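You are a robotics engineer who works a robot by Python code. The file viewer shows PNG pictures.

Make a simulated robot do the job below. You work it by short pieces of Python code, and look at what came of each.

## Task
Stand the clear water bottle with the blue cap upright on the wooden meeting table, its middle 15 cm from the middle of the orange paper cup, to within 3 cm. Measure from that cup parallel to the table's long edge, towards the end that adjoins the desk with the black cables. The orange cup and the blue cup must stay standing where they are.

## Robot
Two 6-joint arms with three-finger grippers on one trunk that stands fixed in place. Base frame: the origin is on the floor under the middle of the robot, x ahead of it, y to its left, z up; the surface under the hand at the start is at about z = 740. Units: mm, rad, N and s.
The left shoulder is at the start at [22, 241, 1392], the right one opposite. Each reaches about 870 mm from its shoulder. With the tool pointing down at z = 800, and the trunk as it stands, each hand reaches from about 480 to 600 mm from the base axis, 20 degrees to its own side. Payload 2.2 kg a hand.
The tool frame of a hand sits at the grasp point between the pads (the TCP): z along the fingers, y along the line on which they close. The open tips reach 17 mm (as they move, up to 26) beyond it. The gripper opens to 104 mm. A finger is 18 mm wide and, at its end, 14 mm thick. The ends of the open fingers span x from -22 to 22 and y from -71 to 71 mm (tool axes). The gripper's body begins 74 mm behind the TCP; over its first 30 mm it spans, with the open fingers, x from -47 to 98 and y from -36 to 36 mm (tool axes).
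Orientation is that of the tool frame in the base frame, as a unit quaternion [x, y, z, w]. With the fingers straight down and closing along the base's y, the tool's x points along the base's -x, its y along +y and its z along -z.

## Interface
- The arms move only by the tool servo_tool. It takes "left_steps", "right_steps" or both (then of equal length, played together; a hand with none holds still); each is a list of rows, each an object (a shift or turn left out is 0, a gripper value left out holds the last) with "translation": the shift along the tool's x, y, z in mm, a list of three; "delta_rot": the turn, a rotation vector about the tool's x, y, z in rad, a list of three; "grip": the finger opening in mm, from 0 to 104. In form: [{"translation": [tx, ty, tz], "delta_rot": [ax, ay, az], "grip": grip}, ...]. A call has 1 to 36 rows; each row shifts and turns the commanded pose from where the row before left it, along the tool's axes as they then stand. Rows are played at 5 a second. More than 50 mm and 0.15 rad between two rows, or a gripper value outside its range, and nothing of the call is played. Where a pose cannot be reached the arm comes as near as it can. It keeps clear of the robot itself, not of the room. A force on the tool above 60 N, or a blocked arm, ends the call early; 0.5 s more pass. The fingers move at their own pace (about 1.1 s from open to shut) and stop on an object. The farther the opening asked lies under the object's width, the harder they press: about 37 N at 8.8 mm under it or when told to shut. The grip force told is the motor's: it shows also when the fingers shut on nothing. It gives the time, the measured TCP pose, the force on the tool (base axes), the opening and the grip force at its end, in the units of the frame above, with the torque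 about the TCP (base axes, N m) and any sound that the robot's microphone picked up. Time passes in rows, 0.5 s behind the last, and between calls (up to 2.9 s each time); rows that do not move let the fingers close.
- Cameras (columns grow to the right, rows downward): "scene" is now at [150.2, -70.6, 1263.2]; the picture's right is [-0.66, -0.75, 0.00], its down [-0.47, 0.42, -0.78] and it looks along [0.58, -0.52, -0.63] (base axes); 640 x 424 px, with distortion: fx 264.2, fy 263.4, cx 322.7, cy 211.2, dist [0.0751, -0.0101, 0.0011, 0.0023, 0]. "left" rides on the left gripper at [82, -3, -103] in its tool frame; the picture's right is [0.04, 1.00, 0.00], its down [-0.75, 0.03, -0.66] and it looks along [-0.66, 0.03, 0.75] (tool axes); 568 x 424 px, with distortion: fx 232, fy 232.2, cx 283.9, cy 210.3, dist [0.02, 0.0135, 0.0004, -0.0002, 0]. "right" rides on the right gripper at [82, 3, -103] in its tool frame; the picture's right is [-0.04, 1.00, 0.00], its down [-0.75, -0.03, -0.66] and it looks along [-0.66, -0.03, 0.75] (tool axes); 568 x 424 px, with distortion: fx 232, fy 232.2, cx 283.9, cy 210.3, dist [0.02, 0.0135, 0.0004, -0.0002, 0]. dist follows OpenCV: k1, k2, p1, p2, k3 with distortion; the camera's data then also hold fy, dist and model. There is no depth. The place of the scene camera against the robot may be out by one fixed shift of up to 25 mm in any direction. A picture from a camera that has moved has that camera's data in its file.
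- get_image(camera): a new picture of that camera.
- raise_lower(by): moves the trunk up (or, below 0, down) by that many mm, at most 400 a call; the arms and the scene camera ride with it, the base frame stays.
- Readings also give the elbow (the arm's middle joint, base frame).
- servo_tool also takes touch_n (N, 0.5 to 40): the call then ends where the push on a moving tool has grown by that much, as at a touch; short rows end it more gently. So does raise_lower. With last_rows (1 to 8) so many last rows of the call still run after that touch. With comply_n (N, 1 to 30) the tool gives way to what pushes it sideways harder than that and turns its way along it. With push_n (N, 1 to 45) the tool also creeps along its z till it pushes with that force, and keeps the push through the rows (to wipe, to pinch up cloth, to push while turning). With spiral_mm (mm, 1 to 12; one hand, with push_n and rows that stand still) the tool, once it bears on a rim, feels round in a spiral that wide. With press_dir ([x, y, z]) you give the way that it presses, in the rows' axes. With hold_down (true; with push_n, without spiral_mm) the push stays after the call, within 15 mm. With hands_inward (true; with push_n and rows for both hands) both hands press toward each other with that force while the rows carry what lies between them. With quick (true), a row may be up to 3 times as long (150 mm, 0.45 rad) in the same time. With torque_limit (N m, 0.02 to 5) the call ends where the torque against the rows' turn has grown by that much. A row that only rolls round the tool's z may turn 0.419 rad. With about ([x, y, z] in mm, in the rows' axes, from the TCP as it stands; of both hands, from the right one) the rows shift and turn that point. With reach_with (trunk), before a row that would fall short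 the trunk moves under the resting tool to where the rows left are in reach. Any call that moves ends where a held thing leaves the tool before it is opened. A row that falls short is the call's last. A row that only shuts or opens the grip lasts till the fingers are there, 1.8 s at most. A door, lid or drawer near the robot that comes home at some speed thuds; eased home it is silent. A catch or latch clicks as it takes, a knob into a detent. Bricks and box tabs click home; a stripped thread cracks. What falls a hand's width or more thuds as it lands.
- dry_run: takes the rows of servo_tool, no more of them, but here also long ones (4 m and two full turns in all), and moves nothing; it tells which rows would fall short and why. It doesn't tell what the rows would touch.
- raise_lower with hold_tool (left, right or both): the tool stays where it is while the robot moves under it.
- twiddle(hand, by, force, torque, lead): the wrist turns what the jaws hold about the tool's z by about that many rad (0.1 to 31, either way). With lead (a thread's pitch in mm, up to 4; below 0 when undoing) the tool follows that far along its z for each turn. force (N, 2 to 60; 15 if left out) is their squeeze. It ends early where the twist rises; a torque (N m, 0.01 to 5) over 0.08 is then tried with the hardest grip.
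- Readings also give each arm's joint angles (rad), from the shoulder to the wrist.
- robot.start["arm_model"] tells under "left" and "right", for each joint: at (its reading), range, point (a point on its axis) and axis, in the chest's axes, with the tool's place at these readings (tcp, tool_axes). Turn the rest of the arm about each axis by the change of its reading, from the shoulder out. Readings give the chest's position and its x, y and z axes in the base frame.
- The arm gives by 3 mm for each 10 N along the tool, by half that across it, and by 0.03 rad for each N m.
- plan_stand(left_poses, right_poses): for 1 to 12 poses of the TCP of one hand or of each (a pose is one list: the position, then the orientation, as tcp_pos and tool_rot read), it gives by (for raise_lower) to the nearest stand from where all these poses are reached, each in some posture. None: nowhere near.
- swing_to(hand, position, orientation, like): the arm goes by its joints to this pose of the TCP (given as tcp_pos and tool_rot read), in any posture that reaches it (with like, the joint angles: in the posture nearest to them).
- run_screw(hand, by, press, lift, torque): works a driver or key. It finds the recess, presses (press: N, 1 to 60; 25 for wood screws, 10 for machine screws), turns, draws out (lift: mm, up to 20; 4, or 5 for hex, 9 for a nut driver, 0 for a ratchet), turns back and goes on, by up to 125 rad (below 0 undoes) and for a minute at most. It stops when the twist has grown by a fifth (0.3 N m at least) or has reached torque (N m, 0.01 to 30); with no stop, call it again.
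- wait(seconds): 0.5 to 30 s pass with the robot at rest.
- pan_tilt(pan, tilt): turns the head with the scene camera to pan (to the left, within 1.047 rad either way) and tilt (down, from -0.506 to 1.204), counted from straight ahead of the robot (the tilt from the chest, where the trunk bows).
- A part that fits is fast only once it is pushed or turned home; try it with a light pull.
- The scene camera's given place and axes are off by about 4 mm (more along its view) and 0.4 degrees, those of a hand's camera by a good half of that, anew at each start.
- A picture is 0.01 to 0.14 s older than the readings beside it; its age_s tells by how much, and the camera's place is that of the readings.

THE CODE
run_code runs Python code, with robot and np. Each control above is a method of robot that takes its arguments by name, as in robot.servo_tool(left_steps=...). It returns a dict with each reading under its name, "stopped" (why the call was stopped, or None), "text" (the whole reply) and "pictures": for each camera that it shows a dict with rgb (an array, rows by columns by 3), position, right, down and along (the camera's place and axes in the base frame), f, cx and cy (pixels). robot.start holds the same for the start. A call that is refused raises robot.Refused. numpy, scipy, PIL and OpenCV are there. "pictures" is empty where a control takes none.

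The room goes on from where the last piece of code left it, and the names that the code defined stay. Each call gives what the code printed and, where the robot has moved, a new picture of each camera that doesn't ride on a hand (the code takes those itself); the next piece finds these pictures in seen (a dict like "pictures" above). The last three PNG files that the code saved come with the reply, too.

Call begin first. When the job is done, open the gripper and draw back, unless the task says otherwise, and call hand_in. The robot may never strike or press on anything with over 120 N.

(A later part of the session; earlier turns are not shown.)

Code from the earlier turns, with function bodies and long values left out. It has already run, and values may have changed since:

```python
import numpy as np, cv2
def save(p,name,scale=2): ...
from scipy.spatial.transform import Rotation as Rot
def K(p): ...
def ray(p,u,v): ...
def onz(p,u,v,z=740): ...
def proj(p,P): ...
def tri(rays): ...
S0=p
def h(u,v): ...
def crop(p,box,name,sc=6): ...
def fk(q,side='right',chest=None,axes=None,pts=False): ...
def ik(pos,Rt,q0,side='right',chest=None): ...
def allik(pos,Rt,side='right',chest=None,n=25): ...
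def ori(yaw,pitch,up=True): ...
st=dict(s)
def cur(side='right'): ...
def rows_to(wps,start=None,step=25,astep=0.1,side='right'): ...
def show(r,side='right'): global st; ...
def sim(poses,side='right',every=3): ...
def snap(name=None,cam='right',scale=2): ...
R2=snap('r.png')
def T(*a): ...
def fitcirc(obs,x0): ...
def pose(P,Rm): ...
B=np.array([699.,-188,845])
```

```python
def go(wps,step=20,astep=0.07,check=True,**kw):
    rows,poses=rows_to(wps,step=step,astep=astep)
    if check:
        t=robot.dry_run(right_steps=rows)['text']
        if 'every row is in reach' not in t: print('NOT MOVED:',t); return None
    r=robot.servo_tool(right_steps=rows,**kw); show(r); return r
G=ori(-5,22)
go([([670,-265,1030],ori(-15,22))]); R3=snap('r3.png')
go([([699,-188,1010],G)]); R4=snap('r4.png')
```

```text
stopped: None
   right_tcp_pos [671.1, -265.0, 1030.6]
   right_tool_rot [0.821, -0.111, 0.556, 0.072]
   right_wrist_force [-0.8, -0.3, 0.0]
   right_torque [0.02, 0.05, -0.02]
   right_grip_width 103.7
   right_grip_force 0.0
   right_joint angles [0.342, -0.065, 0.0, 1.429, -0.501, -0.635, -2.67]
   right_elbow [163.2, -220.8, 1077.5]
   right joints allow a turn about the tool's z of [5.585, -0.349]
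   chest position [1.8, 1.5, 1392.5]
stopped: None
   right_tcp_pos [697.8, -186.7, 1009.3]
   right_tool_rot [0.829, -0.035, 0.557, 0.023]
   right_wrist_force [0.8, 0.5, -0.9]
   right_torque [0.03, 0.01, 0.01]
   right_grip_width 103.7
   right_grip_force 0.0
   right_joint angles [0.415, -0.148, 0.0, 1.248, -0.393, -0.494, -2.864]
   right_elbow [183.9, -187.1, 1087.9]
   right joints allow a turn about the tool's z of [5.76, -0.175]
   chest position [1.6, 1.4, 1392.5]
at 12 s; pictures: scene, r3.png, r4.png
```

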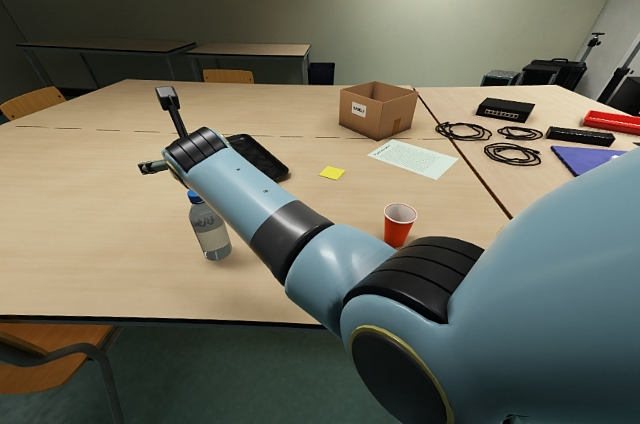

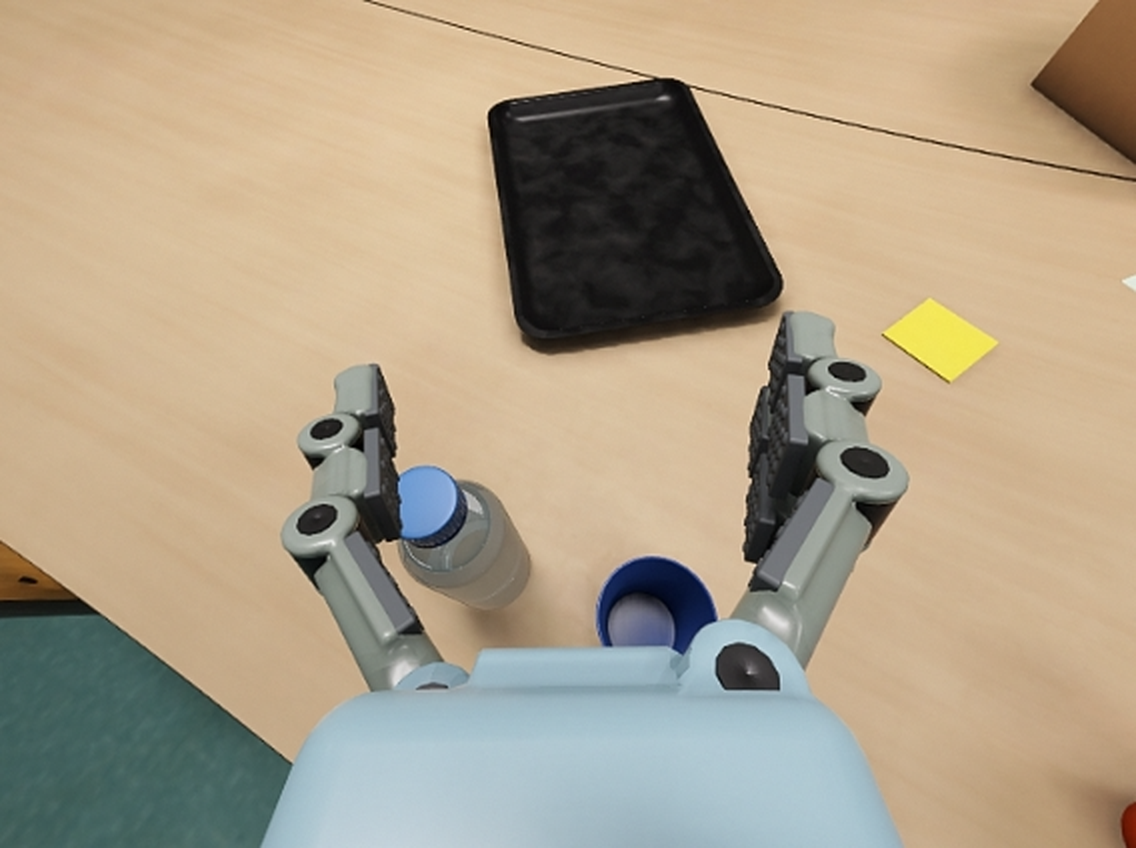

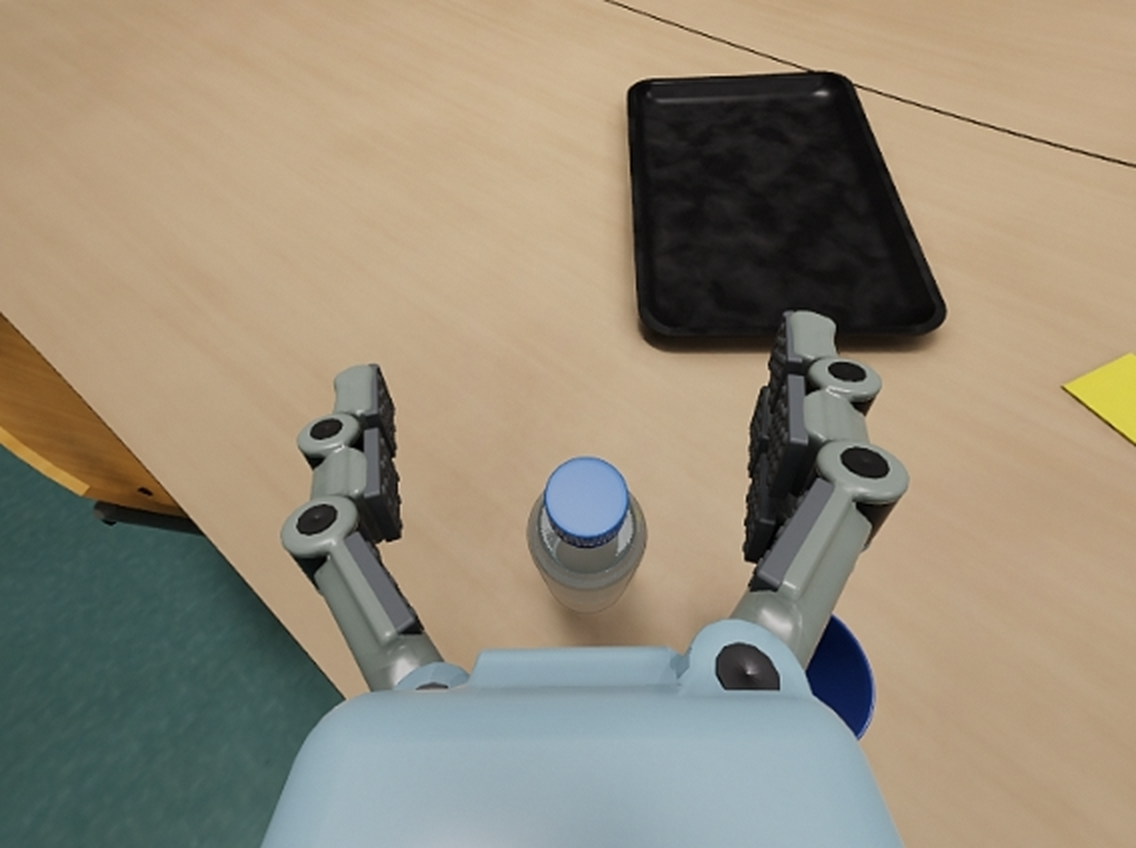

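```python
print(T((R2,299,356),(R3,426,501),(R4,586,497)))
print(T((R3,426,501),(R4,586,497)),T((R2,299,356),(R4,586,497)))
C,_=T((R2,299,356),(R3,426,501),(R4,586,497))
print('cap dia',np.linalg.norm(onz(R4,*h(545,497),C[2])-onz(R4,*h(628,497),C[2])))
# silhouette distance from the vertical axis
def axdist(p_,u,v,C):
    o,d=ray(p_,*h(u,v)); n=np.cross(d,[0,0,1]); n/=np.linalg.norm(n); t=((C-o)[:2]@d[:2])/(d[:2]@d[:2]); return round(float((C-o)@n),1),round(float(o[2]+t*d[2]),0)
print(axdist(S0,378*1,432,C),axdist(S0,443,422,C),axdist(S0,409,510,C),axdist(S0,463,490,C))
for z in (860,870,880): print(z,onz(R4,*h(527,535),z),onz(R4,*h(648,535),z))
```

```text
(array([ 695.2, -192.4,  926.5]), array([1. , 1.1, 0.2]))
(array([ 696.8, -192.4,  922. ]), array([0.1, 0.1])) (array([ 694.7, -192. ,  927.4]), array([0.3, 0.3]))
cap dia 37.155382235956814
(39.0, 874.0) (-29.3, 861.0) (40.3, 744.0) (-28.1, 744.0)
860 [ 697.46  -157.996  860.   ] [ 690.007 -226.952  860.   ]
870 [ 695.022 -159.031  870.   ] [ 687.848 -225.411  870.   ]
880 [ 692.585 -160.066  880.   ] [ 685.688 -223.87   880.   ]
at 12 s; pictures: none, as the robot has not moved
```

```python
go([([697,-192.5,980],G)],step=10)
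r=robot.raise_lower(by=-70,touch_n=5); show(r); print(r['text'])
R5=snap('r.png')
```

```text
stopped: None
   right_tcp_pos [697.2, -194.4, 980.8]
   right_tool_rot [0.828, -0.037, 0.559, 0.026]
   right_wrist_force [-0.6, -0.8, 0.0]
   right_torque [0.0, 0.01, 0.03]
   right_grip_width 103.7
   right_grip_force 0.1
   right_joint angles [0.415, -0.129, 0.0, 1.155, -0.457, -0.403, -2.777]
   right_elbow [182.4, -195.6, 1093.9]
   right joints allow a turn about the tool's z of [5.76, -0.175]
   chest position [1.7, 1.6, 1392.5]
stopped: None
   right_tcp_pos [697.1, -194.0, 911.4]
   right_tool_rot [0.828, -0.037, 0.559, 0.026]
   right_wrist_force [-0.2, -0.4, 0.0]
   right_torque [-0.02, 0.02, 0.03]
   right_grip_width 103.7
   right_grip_force 0.0
   right_joint angles [0.415, -0.129, 0.0, 1.171, -0.449, -0.41, -2.787]
   right_elbow [185.9, -199.7, 1021.2]
   chest position [4.3, -0.5, 1322.3]
time: 17.8
left_tcp_pos: [500.9, 242.7, 913.7]
left_tool_rot: [0.0, 1.0, 0.0, 0.001]
left_wrist_force: [0.1, -0.4, 0.2]
left_torque: [0.03, 0.03, 0.06]
left_grip_width: 103.8
left_grip_force: 0.1
left_joint angles: [0.457, 0.0, 0.0, 1.55, 0.0, -1.991, 0.0]
left_elbow: [194.4, 239.7, 1023.9]
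right_tcp_pos: [697.1, -194.0, 911.4]
right_tool_rot: [0.828, -0.037, 0.559, 0.026]
right_wrist_force: [-0.2, -0.4, 0.0]
right_torque: [-0.02, 0.02, 0.03]
right_grip_width: 103.7
right_grip_force: 0.0
right_joint angles: [0.415, -0.129, 0.0, 1.171, -0.449, -0.41, -2.787]
right_elbow: [185.9, -199.7, 1021.2]
trunk travel left (down, up): [-514.0, 228.0]
chest position: [4.3, -0.5, 1322.3]
chest axes: [[0.9999, 0.0, -0.0166], [0.0, 1.0, 0.0], [0.0166, 0.0, 0.9999]]
head pan, tilt: [-0.726, 0.677]
at 18 s; pictures: scene, r.png
```

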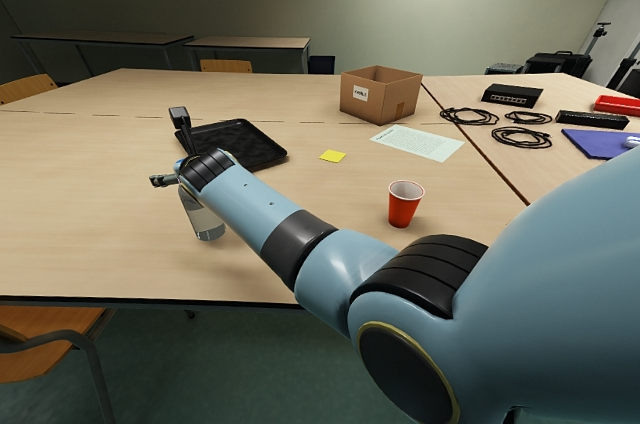

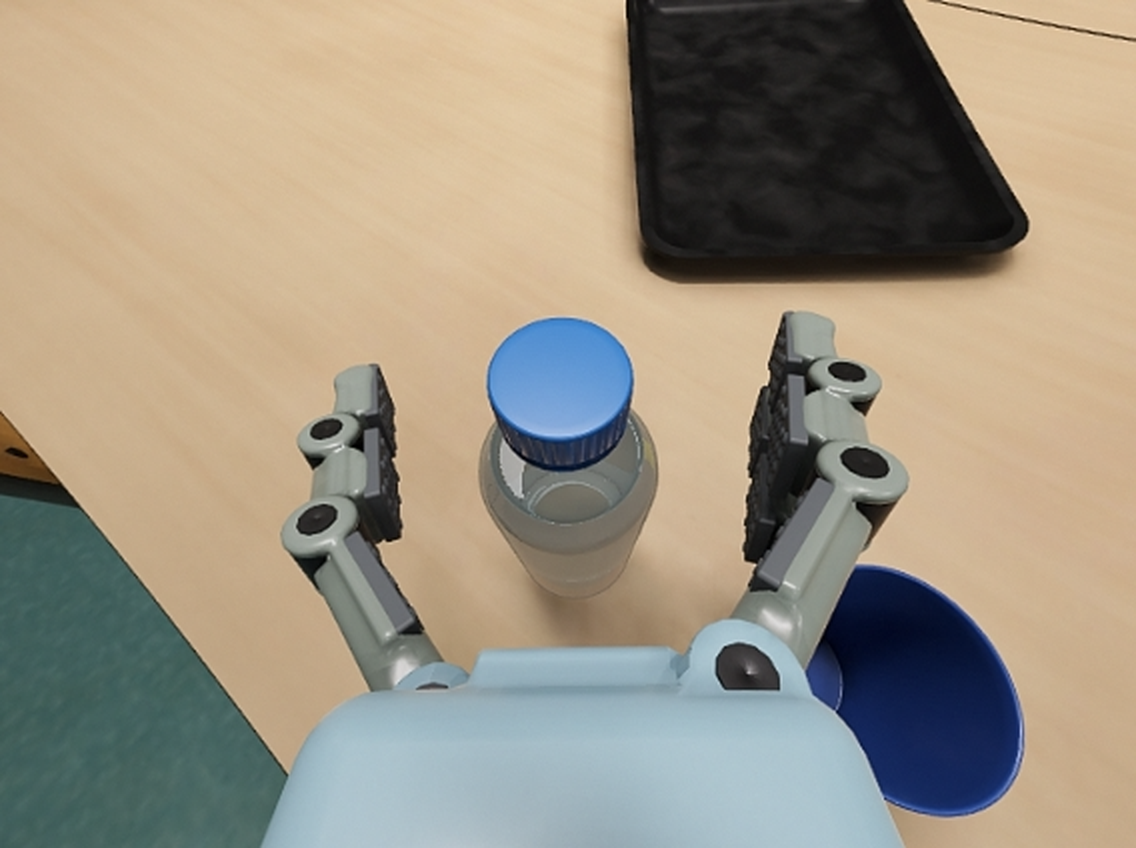

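```python
print(T((R2,299,356),(R3,426,501),(R4,586,497),(R5,560,377)))
r=robot.raise_lower(by=-73,touch_n=4); show(r); print(r['left_tcp_pos'],r['left_wrist_force'])
R6=snap('r.png')
```

```text
(array([ 695. , -192.6,  927. ]), array([1. , 1.1, 0.4, 0.3]))
stopped: None
   right_tcp_pos [697.8, -195.5, 839.0]
   right_tool_rot [0.828, -0.037, 0.559, 0.026]
   right_wrist_force [0.0, -0.5, 0.2]
   right_torque [-0.01, 0.03, 0.01]
   right_grip_width 103.7
   right_grip_force 0.0
   right_joint angles [0.417, -0.131, 0.0, 1.199, -0.438, -0.415, -2.801]
   right_elbow [183.1, -195.9, 945.1]
   chest position [10.4, -0.8, 1250.1]
[500.9, 240.5, 840.3] [0.1, 0.3, 0.3]
at 23 s; pictures: scene, r.png
```

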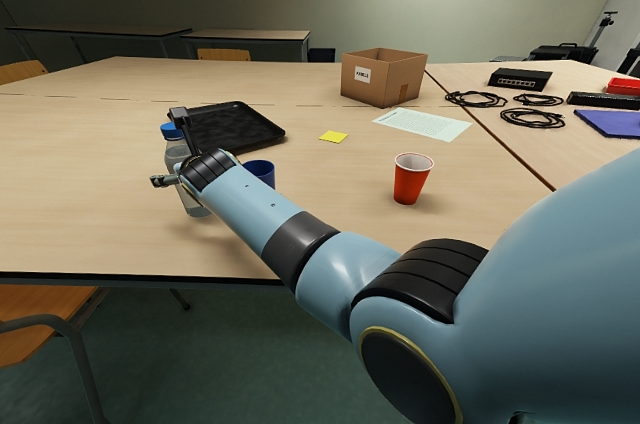

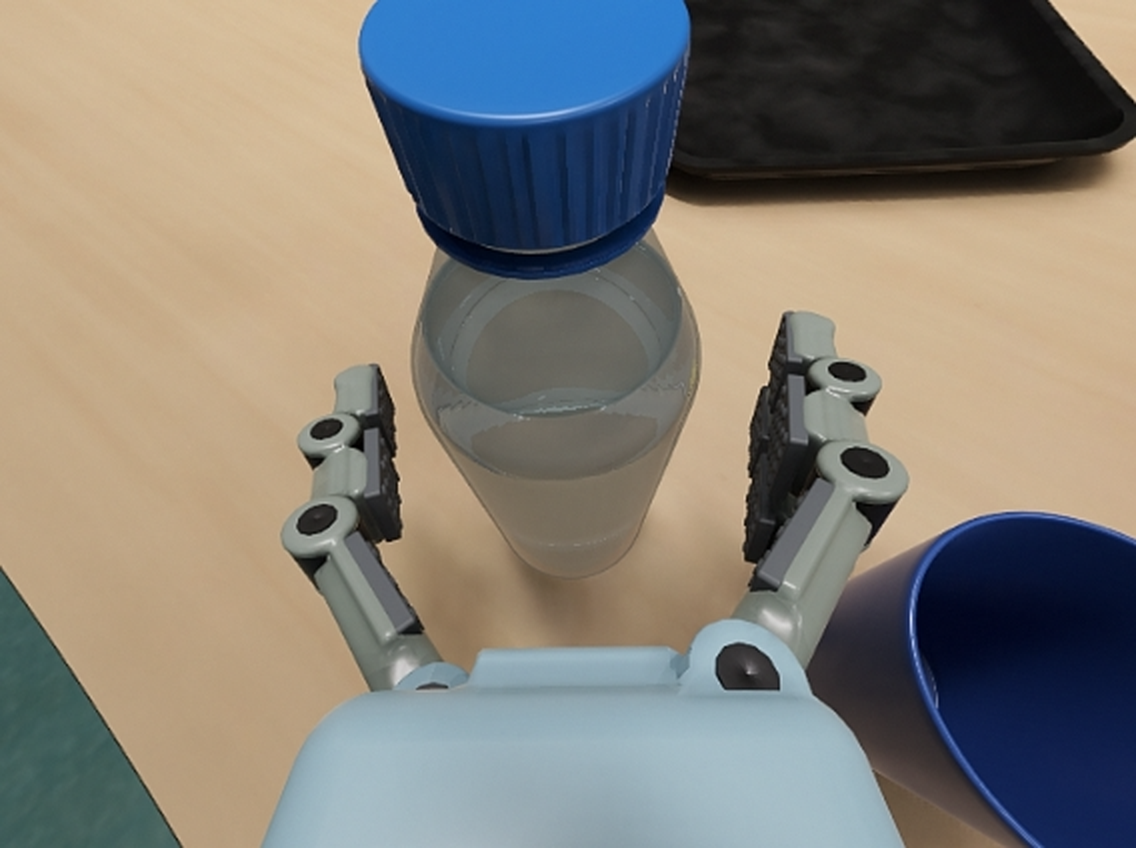

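```python
Rt=cur()[1]
rows=[dict(translation=(Rt.T@np.array([0,2.5,0])).tolist()),dict(),dict(grip=90),dict(grip=80),dict(grip=74),dict(grip=70),dict(grip=66),dict(grip=62),dict(grip=58),dict(),dict(),dict()]
r=robot.servo_tool(right_steps=rows); show(r)
R7=snap('r.png')
```

```text
stopped: None
   right_tcp_pos [696.6, -193.3, 839.1]
   right_tool_rot [0.829, -0.035, 0.558, 0.024]
   right_wrist_force [0.6, 0.4, 0.2]
   right_mean force [-0.21, 0.35, 0.17]
   right_torque [-0.02, -0.01, 0.07]
   right_grip_width 68.3
   right_grip_force 35.3
   right_joint angles [0.415, -0.136, 0.0, 1.199, -0.443, -0.417, -2.801]
   right_elbow [181.0, -194.3, 944.3]
   right joints allow a turn about the tool's z of [5.76, -0.175]
   chest position [11.4, -1.1, 1249.6]
at 27 s; pictures: scene, r.png
```

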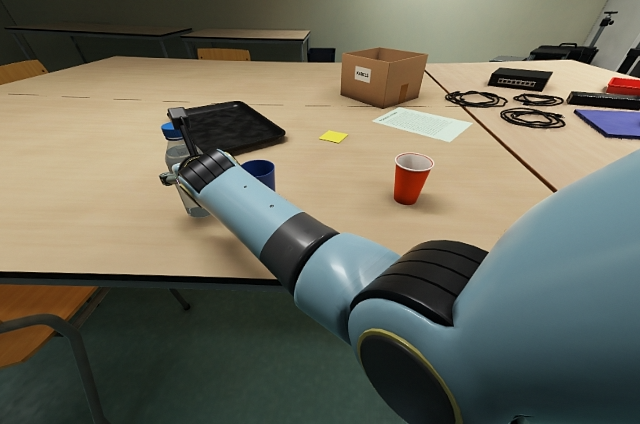

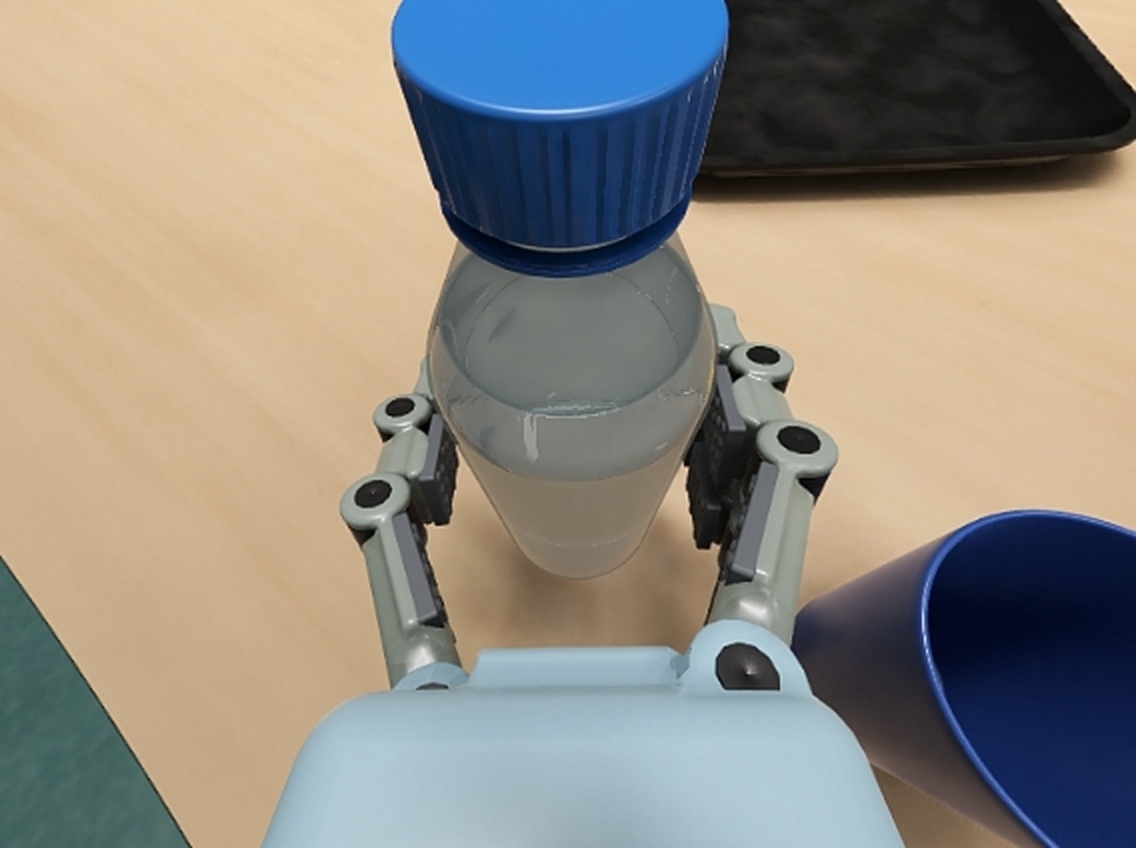

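```python
Pg,Rg=cur()
r=go([(Pg+[0,0,20],Rg)],step=5)
w=robot.wait(seconds=0.6); show(w)
R8=snap('r8.png')
if r is not None and r['stopped'] is None and w['right_grip_width']>62:
    r=robot.raise_lower(by=143); show(r)
    R9=snap('r9.png')
```

```text
stopped: None
   right_tcp_pos [696.7, -190.7, 859.4]
   right_tool_rot [0.829, -0.036, 0.557, 0.024]
   right_wrist_force [-0.3, -0.3, -5.6]
   right_torque [0.03, -0.05, -0.01]
   right_grip_width 68.3
   right_grip_force 35.2
   right_joint angles [0.414, -0.143, 0.0, 1.269, -0.398, -0.48, -2.857]
   right_elbow [183.6, -189.0, 945.2]
   right joints allow a turn about the tool's z of [5.76, -0.175]
   chest position [11.4, -1.0, 1249.7]
stopped: None
   right_tcp_pos [697.2, -191.7, 858.4]
   right_tool_rot [0.829, -0.036, 0.558, 0.025]
   right_wrist_force [0.9, 1.3, -5.2]
   right_mean force [0.28, 0.05, -5.07]
   right_torque [0.0, 0.01, -0.01]
   right_grip_width 68.3
   right_grip_force 35.0
   right_joint angles [0.414, -0.141, 0.0, 1.267, -0.396, -0.478, -2.857]
   right_elbow [187.0, -192.9, 944.4]
   chest position [11.4, -1.1, 1249.6]
stopped: None
   right_tcp_pos [696.5, -192.3, 999.6]
   right_tool_rot [0.829, -0.036, 0.558, 0.026]
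   right_wrist_force [0.7, -0.4, -5.2]
   right_torque [0.01, 0.02, -0.01]
   right_grip_width 68.3
   right_grip_force 35.0
   right_joint angles [0.41, -0.14, 0.0, 1.229, -0.407, -0.471, -2.843]
   right_elbow [185.3, -194.7, 1089.7]
   chest position [3.0, 1.1, 1390.8]
at 31 s; pictures: scene, r8.png, r9.png
```

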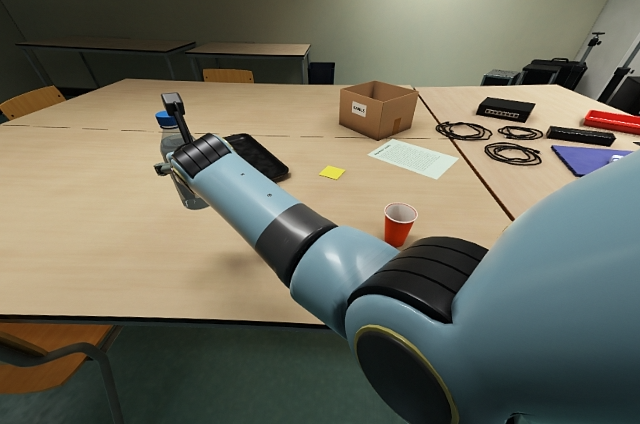

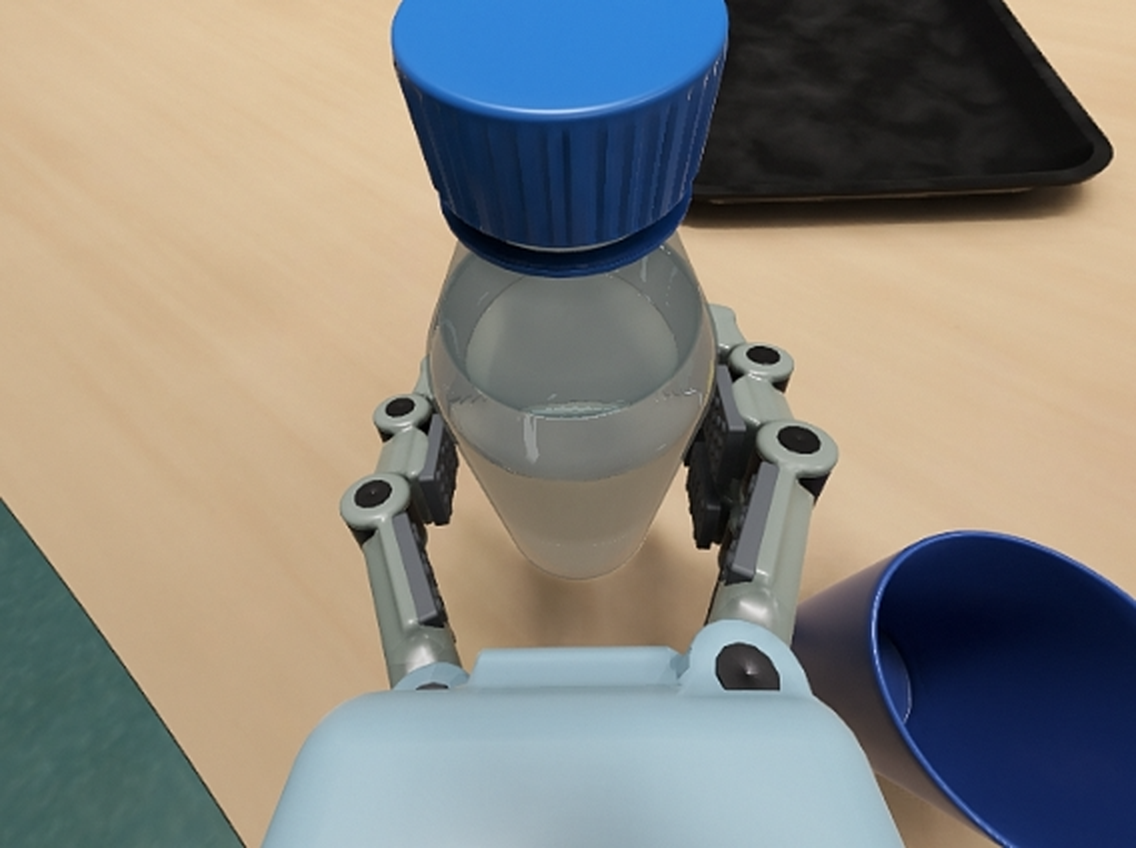

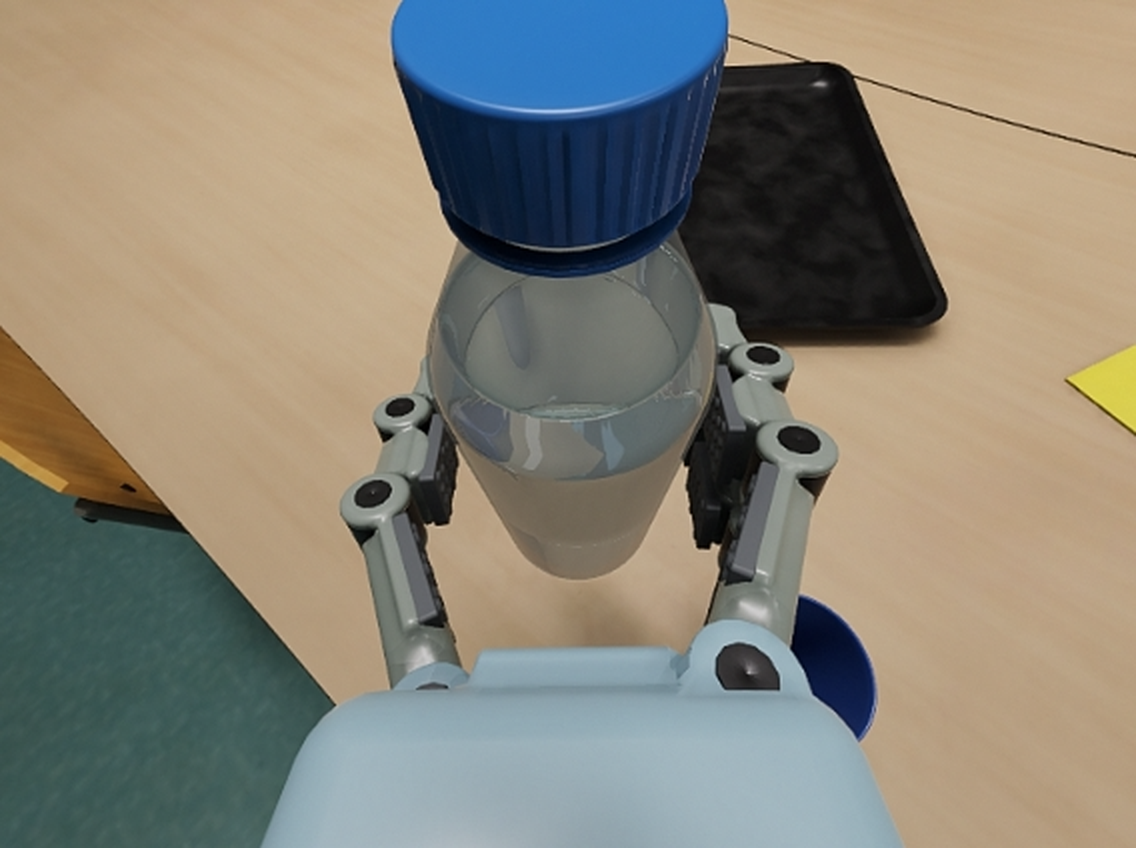

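```python
def yawed(a): return Rot.from_euler('z',a,degrees=True).as_matrix()@Rg
cup=np.array([415.5,-561.]); dirn=np.array([-0.709,-0.705]); dirn/=np.linalg.norm(dirn)
goal=cup+150*dirn; print(goal)
Rp=yawed(-50)
off=Rg.T@(np.array([695,-192.6,Pg[2]])-Pg); tcpg=np.r_[goal,0]-Rp@off; print(off,tcpg)
wps=[([640,-330,1005],yawed(-12)),([500,-520,1005],yawed(-30)),([tcpg[0],tcpg[1],1000],Rp)]
rows,poses=rows_to(wps+[([tcpg[0],tcpg[1],830],Rp)],step=40,astep=0.1); sim(poses,every=2)
t=robot.dry_run(right_steps=rows)['text']; print(t)
if 'every row is in reach' in t:
    go(wps,step=20); R10=snap('r.png')
```

```text
[ 309.134 -666.766]
[-0.622 -0.562 -1.532] [ 309.627 -668.441   -0.   ]
0 [ 682. -227. 1001.] [ 0.36 -0.09  0.    1.31 -0.4  -0.51 -2.8 ] 0.0 [ 170. -209. 1081.]
2 [ 654. -296. 1004.] [ 0.28  0.02  0.    1.44 -0.4  -0.58 -2.7 ] 0.0 [ 145. -247. 1069.]
4 [ 617. -362. 1005.] [ 0.19  0.15  0.    1.55 -0.4  -0.65 -2.56] 0.0 [ 114. -290. 1063.]
6 [ 570. -425. 1005.] [ 0.07  0.29  0.    1.66 -0.41 -0.71 -2.38] 0.0 [  75. -339. 1065.]
8 [ 523. -488. 1005.] [-0.04  0.46  0.    1.73 -0.42 -0.78 -2.16] 0.0 [  38. -393. 1083.]
10 [ 473. -541. 1004.] [-0.18  0.63  0.    1.78 -0.44 -0.85 -1.92] 0.0 [   1. -443. 1113.]
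12 [ 418. -584. 1003.] [-0.35  0.8   0.    1.83 -0.46 -0.94 -1.65] 0.0 [ -31. -487. 1157.]
14 [ 364. -626. 1001.] [-0.54  1.    0.    1.86 -0.45 -1.03 -1.35] 0.0 [ -48. -528. 1216.]
16 [ 310. -668. 1000.] [-0.78  1.23  0.    1.85 -0.41 -1.13 -1.  ] 0.0 [ -38. -563. 1288.]
18 [ 310. -668.  932.] [-0.55  0.86  0.    1.64 -0.63 -0.92 -1.2 ] 0.0 [ -70. -501. 1186.]
20 [ 310. -668.  864.] [-0.4   0.66  0.    1.37 -0.86 -0.74 -1.16] 0.0 [ -55. -451. 1130.]
21 [ 310. -668.  830.] [-0.31  0.59  0.    1.21 -1.02 -0.66 -1.07] 0.0 [ -38. -430. 1110.]
every row is in reach
stopped: None
   right_tcp_pos [310.8, -667.0, 1000.3]
   right_tool_rot [0.736, -0.382, 0.497, 0.256]
   right_wrist_force [-0.2, -0.2, -5.8]
   right_torque [0.01, 0.01, 0.04]
   right_grip_width 68.3
   right_grip_force 35.0
   right_joint angles [-0.78, 1.225, 0.0, 1.857, -0.414, -1.127, -1.0]
   right_elbow [-37.3, -565.1, 1285.0]
   right joints allow a turn about the tool's z of [4.014, -1.92]
   chest position [1.3, -1.2, 1391.1]
at 39 s; pictures: scene, r.png
```

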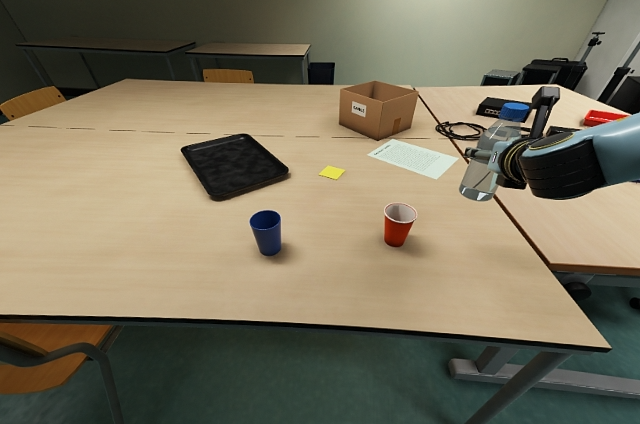

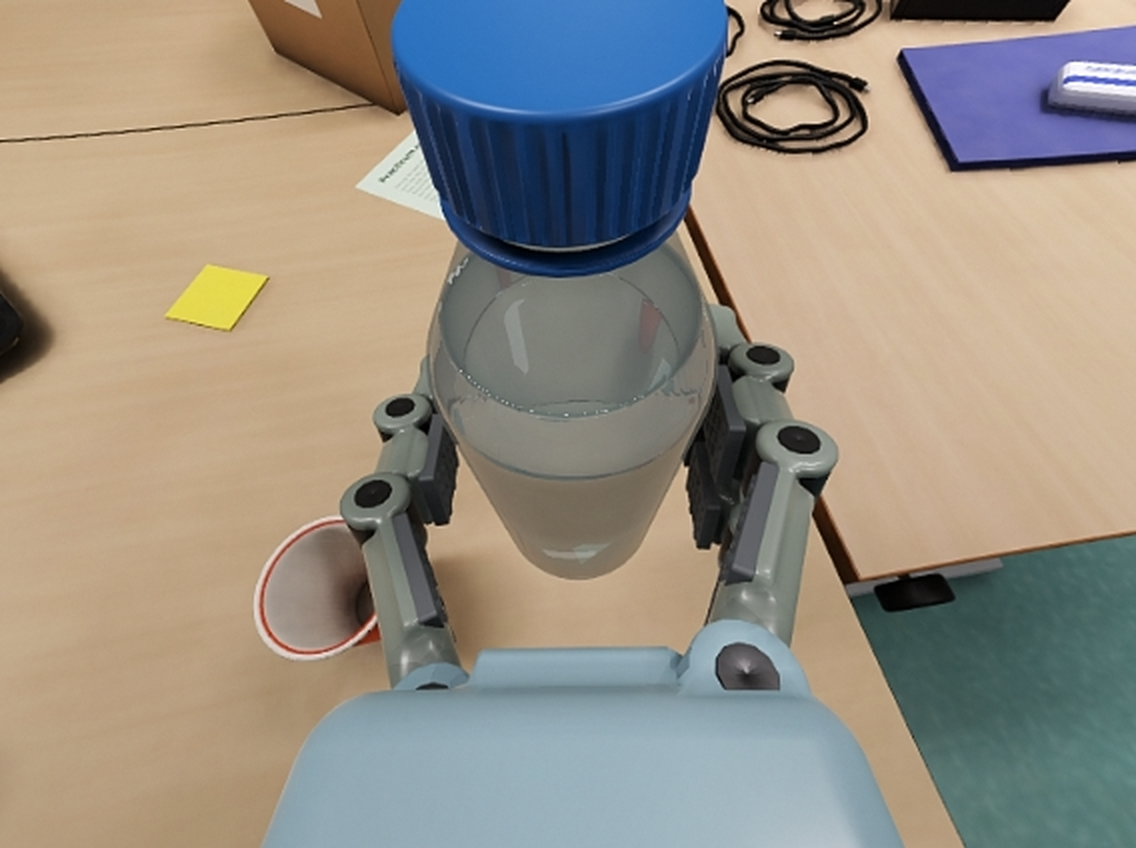

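```python
print([ (onz(R10,*h(*uv),838)).round(1) for uv in [(254,607),(300,659),(335,517),(285,545),(350,645)]])
print([round(float(np.linalg.norm(onz(R10,*h(*uv),838)[:2]-cup)),1) for uv in [(254,607),(300,659),(335,517),(285,545),(350,645)]])
go([([tcpg[0],tcpg[1],855],Rp)],step=14); R11=snap('r.png')
```

```text
[array([ 438.5, -532.4,  838. ]), array([ 396.3, -529.5,  838. ]), array([ 439.4, -592.9,  838. ]), array([ 451.6, -564.6,  838. ]), array([ 378.9, -549. ,  838. ])]
[36.7, 36.9, 39.8, 36.2, 38.5]
stopped: None
   right_tcp_pos [308.9, -669.0, 854.9]
   right_tool_rot [0.734, -0.384, 0.496, 0.259]
   right_wrist_force [-0.6, 0.5, -5.4]
   right_torque [-0.03, 0.01, 0.04]
   right_grip_width 68.3
   right_grip_force 35.0
   right_joint angles [-0.375, 0.641, 0.0, 1.335, -0.902, -0.726, -1.141]
   right_elbow [-53.4, -445.6, 1124.4]
   right joints allow a turn about the tool's z of [4.014, -1.745]
   chest position [1.3, -1.2, 1391.1]
at 42 s; pictures: scene, r.png
```

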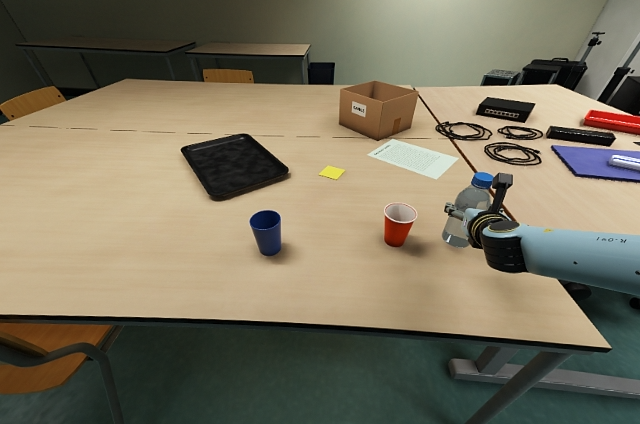

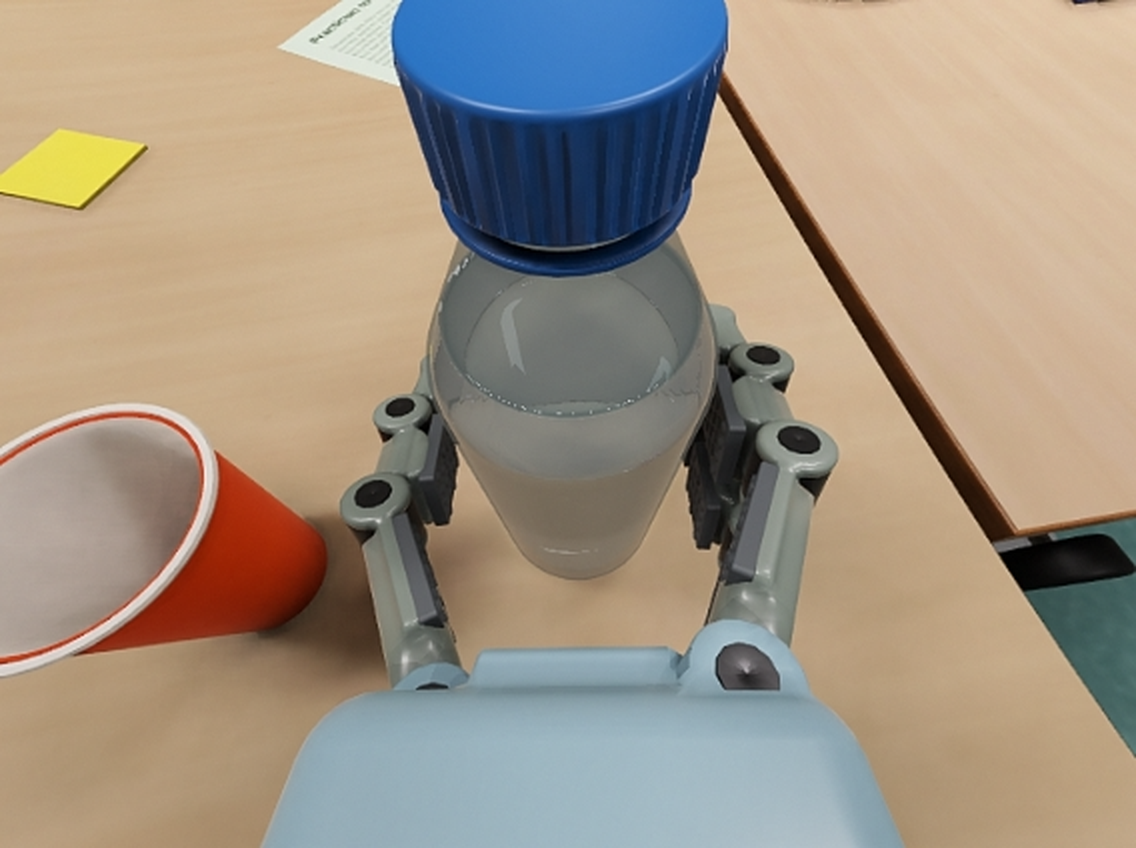

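```python
go([([tcpg[0],tcpg[1],833],Rp)],step=1.5,touch_n=4)
w=robot.wait(seconds=0.8); show(w)
```

```text
stopped: stopped in row 15 (right hand): the force on the tool changed by as much as was asked; the commanded pose now lies on the row's line, as far along as the tool got
   right_tcp_pos [309.6, -667.5, 838.1]
   right_tool_rot [0.737, -0.379, 0.495, 0.259]
   right_wrist_force [0.3, -0.1, -2.0]
   right_torque [-0.05, -0.01, -0.04]
   right_grip_width 68.3
   right_grip_force 35.3
   right_joint angles [-0.337, 0.602, 0.0, 1.258, -0.983, -0.684, -1.101]
   right_elbow [-46.4, -437.0, 1116.6]
   right joints allow a turn about the tool's z of [4.014, -1.92]
   chest position [1.1, -0.8, 1391.1]
stopped: None
   right_tcp_pos [309.8, -667.7, 838.1]
   right_tool_rot [0.738, -0.379, 0.495, 0.258]
   right_wrist_force [-0.8, 0.4, -3.0]
   right_mean force [-0.12, 0.54, -2.27]
   right_torque [-0.02, 0.0, -0.02]
   right_grip_width 68.3
   right_grip_force 34.7
   right_joint angles [-0.337, 0.604, 0.0, 1.258, -0.977, -0.684, -1.107]
   right_elbow [-46.4, -437.0, 1116.6]
   chest position [1.1, -0.8, 1391.1]
at 47 s; pictures: scene
```

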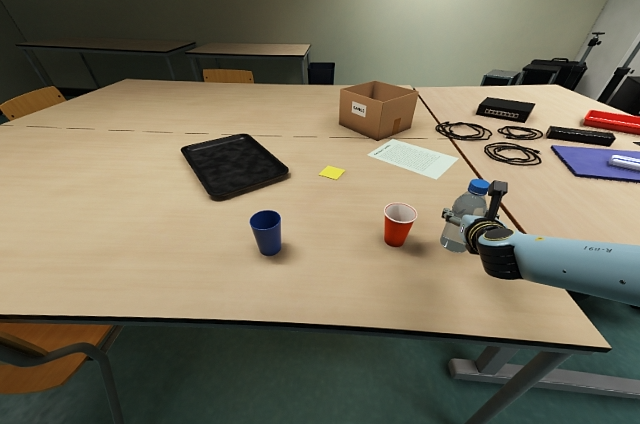

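```python
Rt=cur()[1]
r=robot.servo_tool(right_steps=[dict(translation=(Rt.T@np.array([0,0,-0.5])).tolist()),dict(),dict(),dict()]); show(r)
r=robot.servo_tool(right_steps=[dict(grip=64),dict(grip=69),dict(grip=74),dict(grip=82),dict(grip=92),dict(grip=104),dict(),dict()]); show(r)
R12=snap('r.png')
```

```text
stopped: None
   right_tcp_pos [309.8, -667.7, 838.1]
   right_tool_rot [0.738, -0.379, 0.495, 0.258]
   right_wrist_force [-0.4, 0.2, -2.6]
   right_mean force [-0.6, 0.07, -2.18]
   right_torque [0.01, -0.05, -0.04]
   right_grip_width 68.3
   right_grip_force 35.3
   right_joint angles [-0.337, 0.604, 0.0, 1.258, -0.977, -0.684, -1.107]
   right_elbow [-47.2, -437.9, 1112.7]
   right joints allow a turn about the tool's z of [4.014, -1.92]
   chest position [1.1, -0.8, 1391.2]
stopped: None
   right_tcp_pos [309.8, -667.4, 838.0]
   right_tool_rot [0.738, -0.381, 0.494, 0.257]
   right_wrist_force [0.5, -0.1, 0.0]
   right_mean force [-0.23, 0.18, -0.32]
   right_torque [0.02, -0.02, -0.01]
   right_grip_width 104.1
   right_grip_force 0.1
   right_joint angles [-0.337, 0.604, 0.0, 1.258, -0.974, -0.681, -1.105]
   right_elbow [-47.2, -437.9, 1112.7]
   right joints allow a turn about the tool's z of [4.014, -1.92]
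   chest position [2.1, -0.3, 1389.4]
at 50 s; pictures: scene, r.png
```

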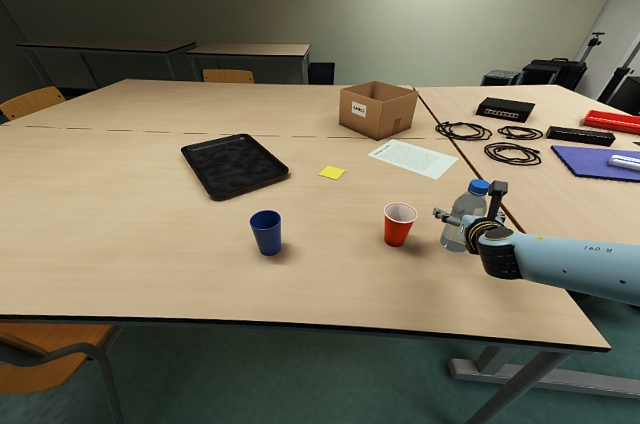

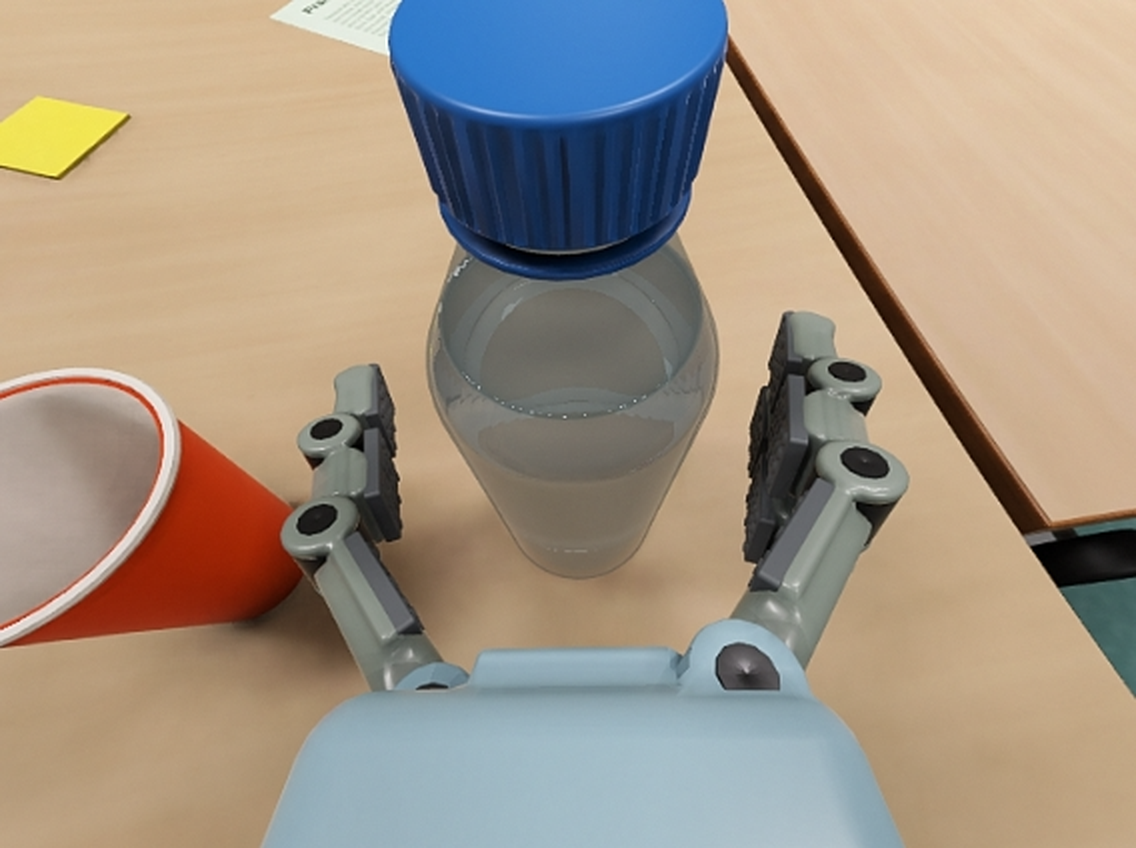

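```python
P0,Rt=cur()
P1=P0-80*Rt[:,2]+[0,0,20]
r=go([(P1,Rt)],step=12)
if r is not None:
    r=go([([P1[0]+10,P1[1]-5,1010],ori(-55,30))],step=20); R13=snap('r13.png')
    r=go([([390,-540,1030],ori(-50,32))],step=25); R14=snap('r14.png')
```

```text
stopped: None
   right_tcp_pos [265.5, -608.1, 889.2]
   right_tool_rot [0.738, -0.381, 0.494, 0.257]
   right_wrist_force [0.2, -0.3, 0.1]
   right_torque [-0.02, -0.03, 0.0]
   right_grip_width 104.1
   right_grip_force 0.1
   right_joint angles [-0.602, 0.651, 0.0, 1.674, -0.848, -0.922, -1.196]
   right_elbow [-110.5, -448.5, 1150.6]
   right joints allow a turn about the tool's z of [4.189, -1.745]
   chest position [2.2, -0.4, 1389.4]
NOT MOVED: right hand would fall short: row 7 (row 7: the arm can't take that pose from this posture; short by 8.0 mm and 0.0 rad; the last pose is in reach with the trunk moved by 50.0 mm; with reach_with the robot looks for a place from which the rows are in reach)
stopped: None
   right_tcp_pos [390.7, -539.5, 1028.4]
   right_tool_rot [0.791, -0.37, 0.441, 0.206]
   right_wrist_force [-0.1, 0.0, 0.1]
   right_torque [0.02, 0.01, -0.02]
   right_grip_width 104.1
   right_grip_force 0.0
   right_joint angles [-0.344, 0.824, 0.0, 2.068, -0.227, -1.283, -1.758]
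   right_elbow [-31.5, -493.9, 1161.3]
   right joints allow a turn about the tool's z of [4.712, -1.222]
   chest position [2.1, -0.3, 1389.4]
at 55 s; pictures: scene, r13.png, r14.png
```

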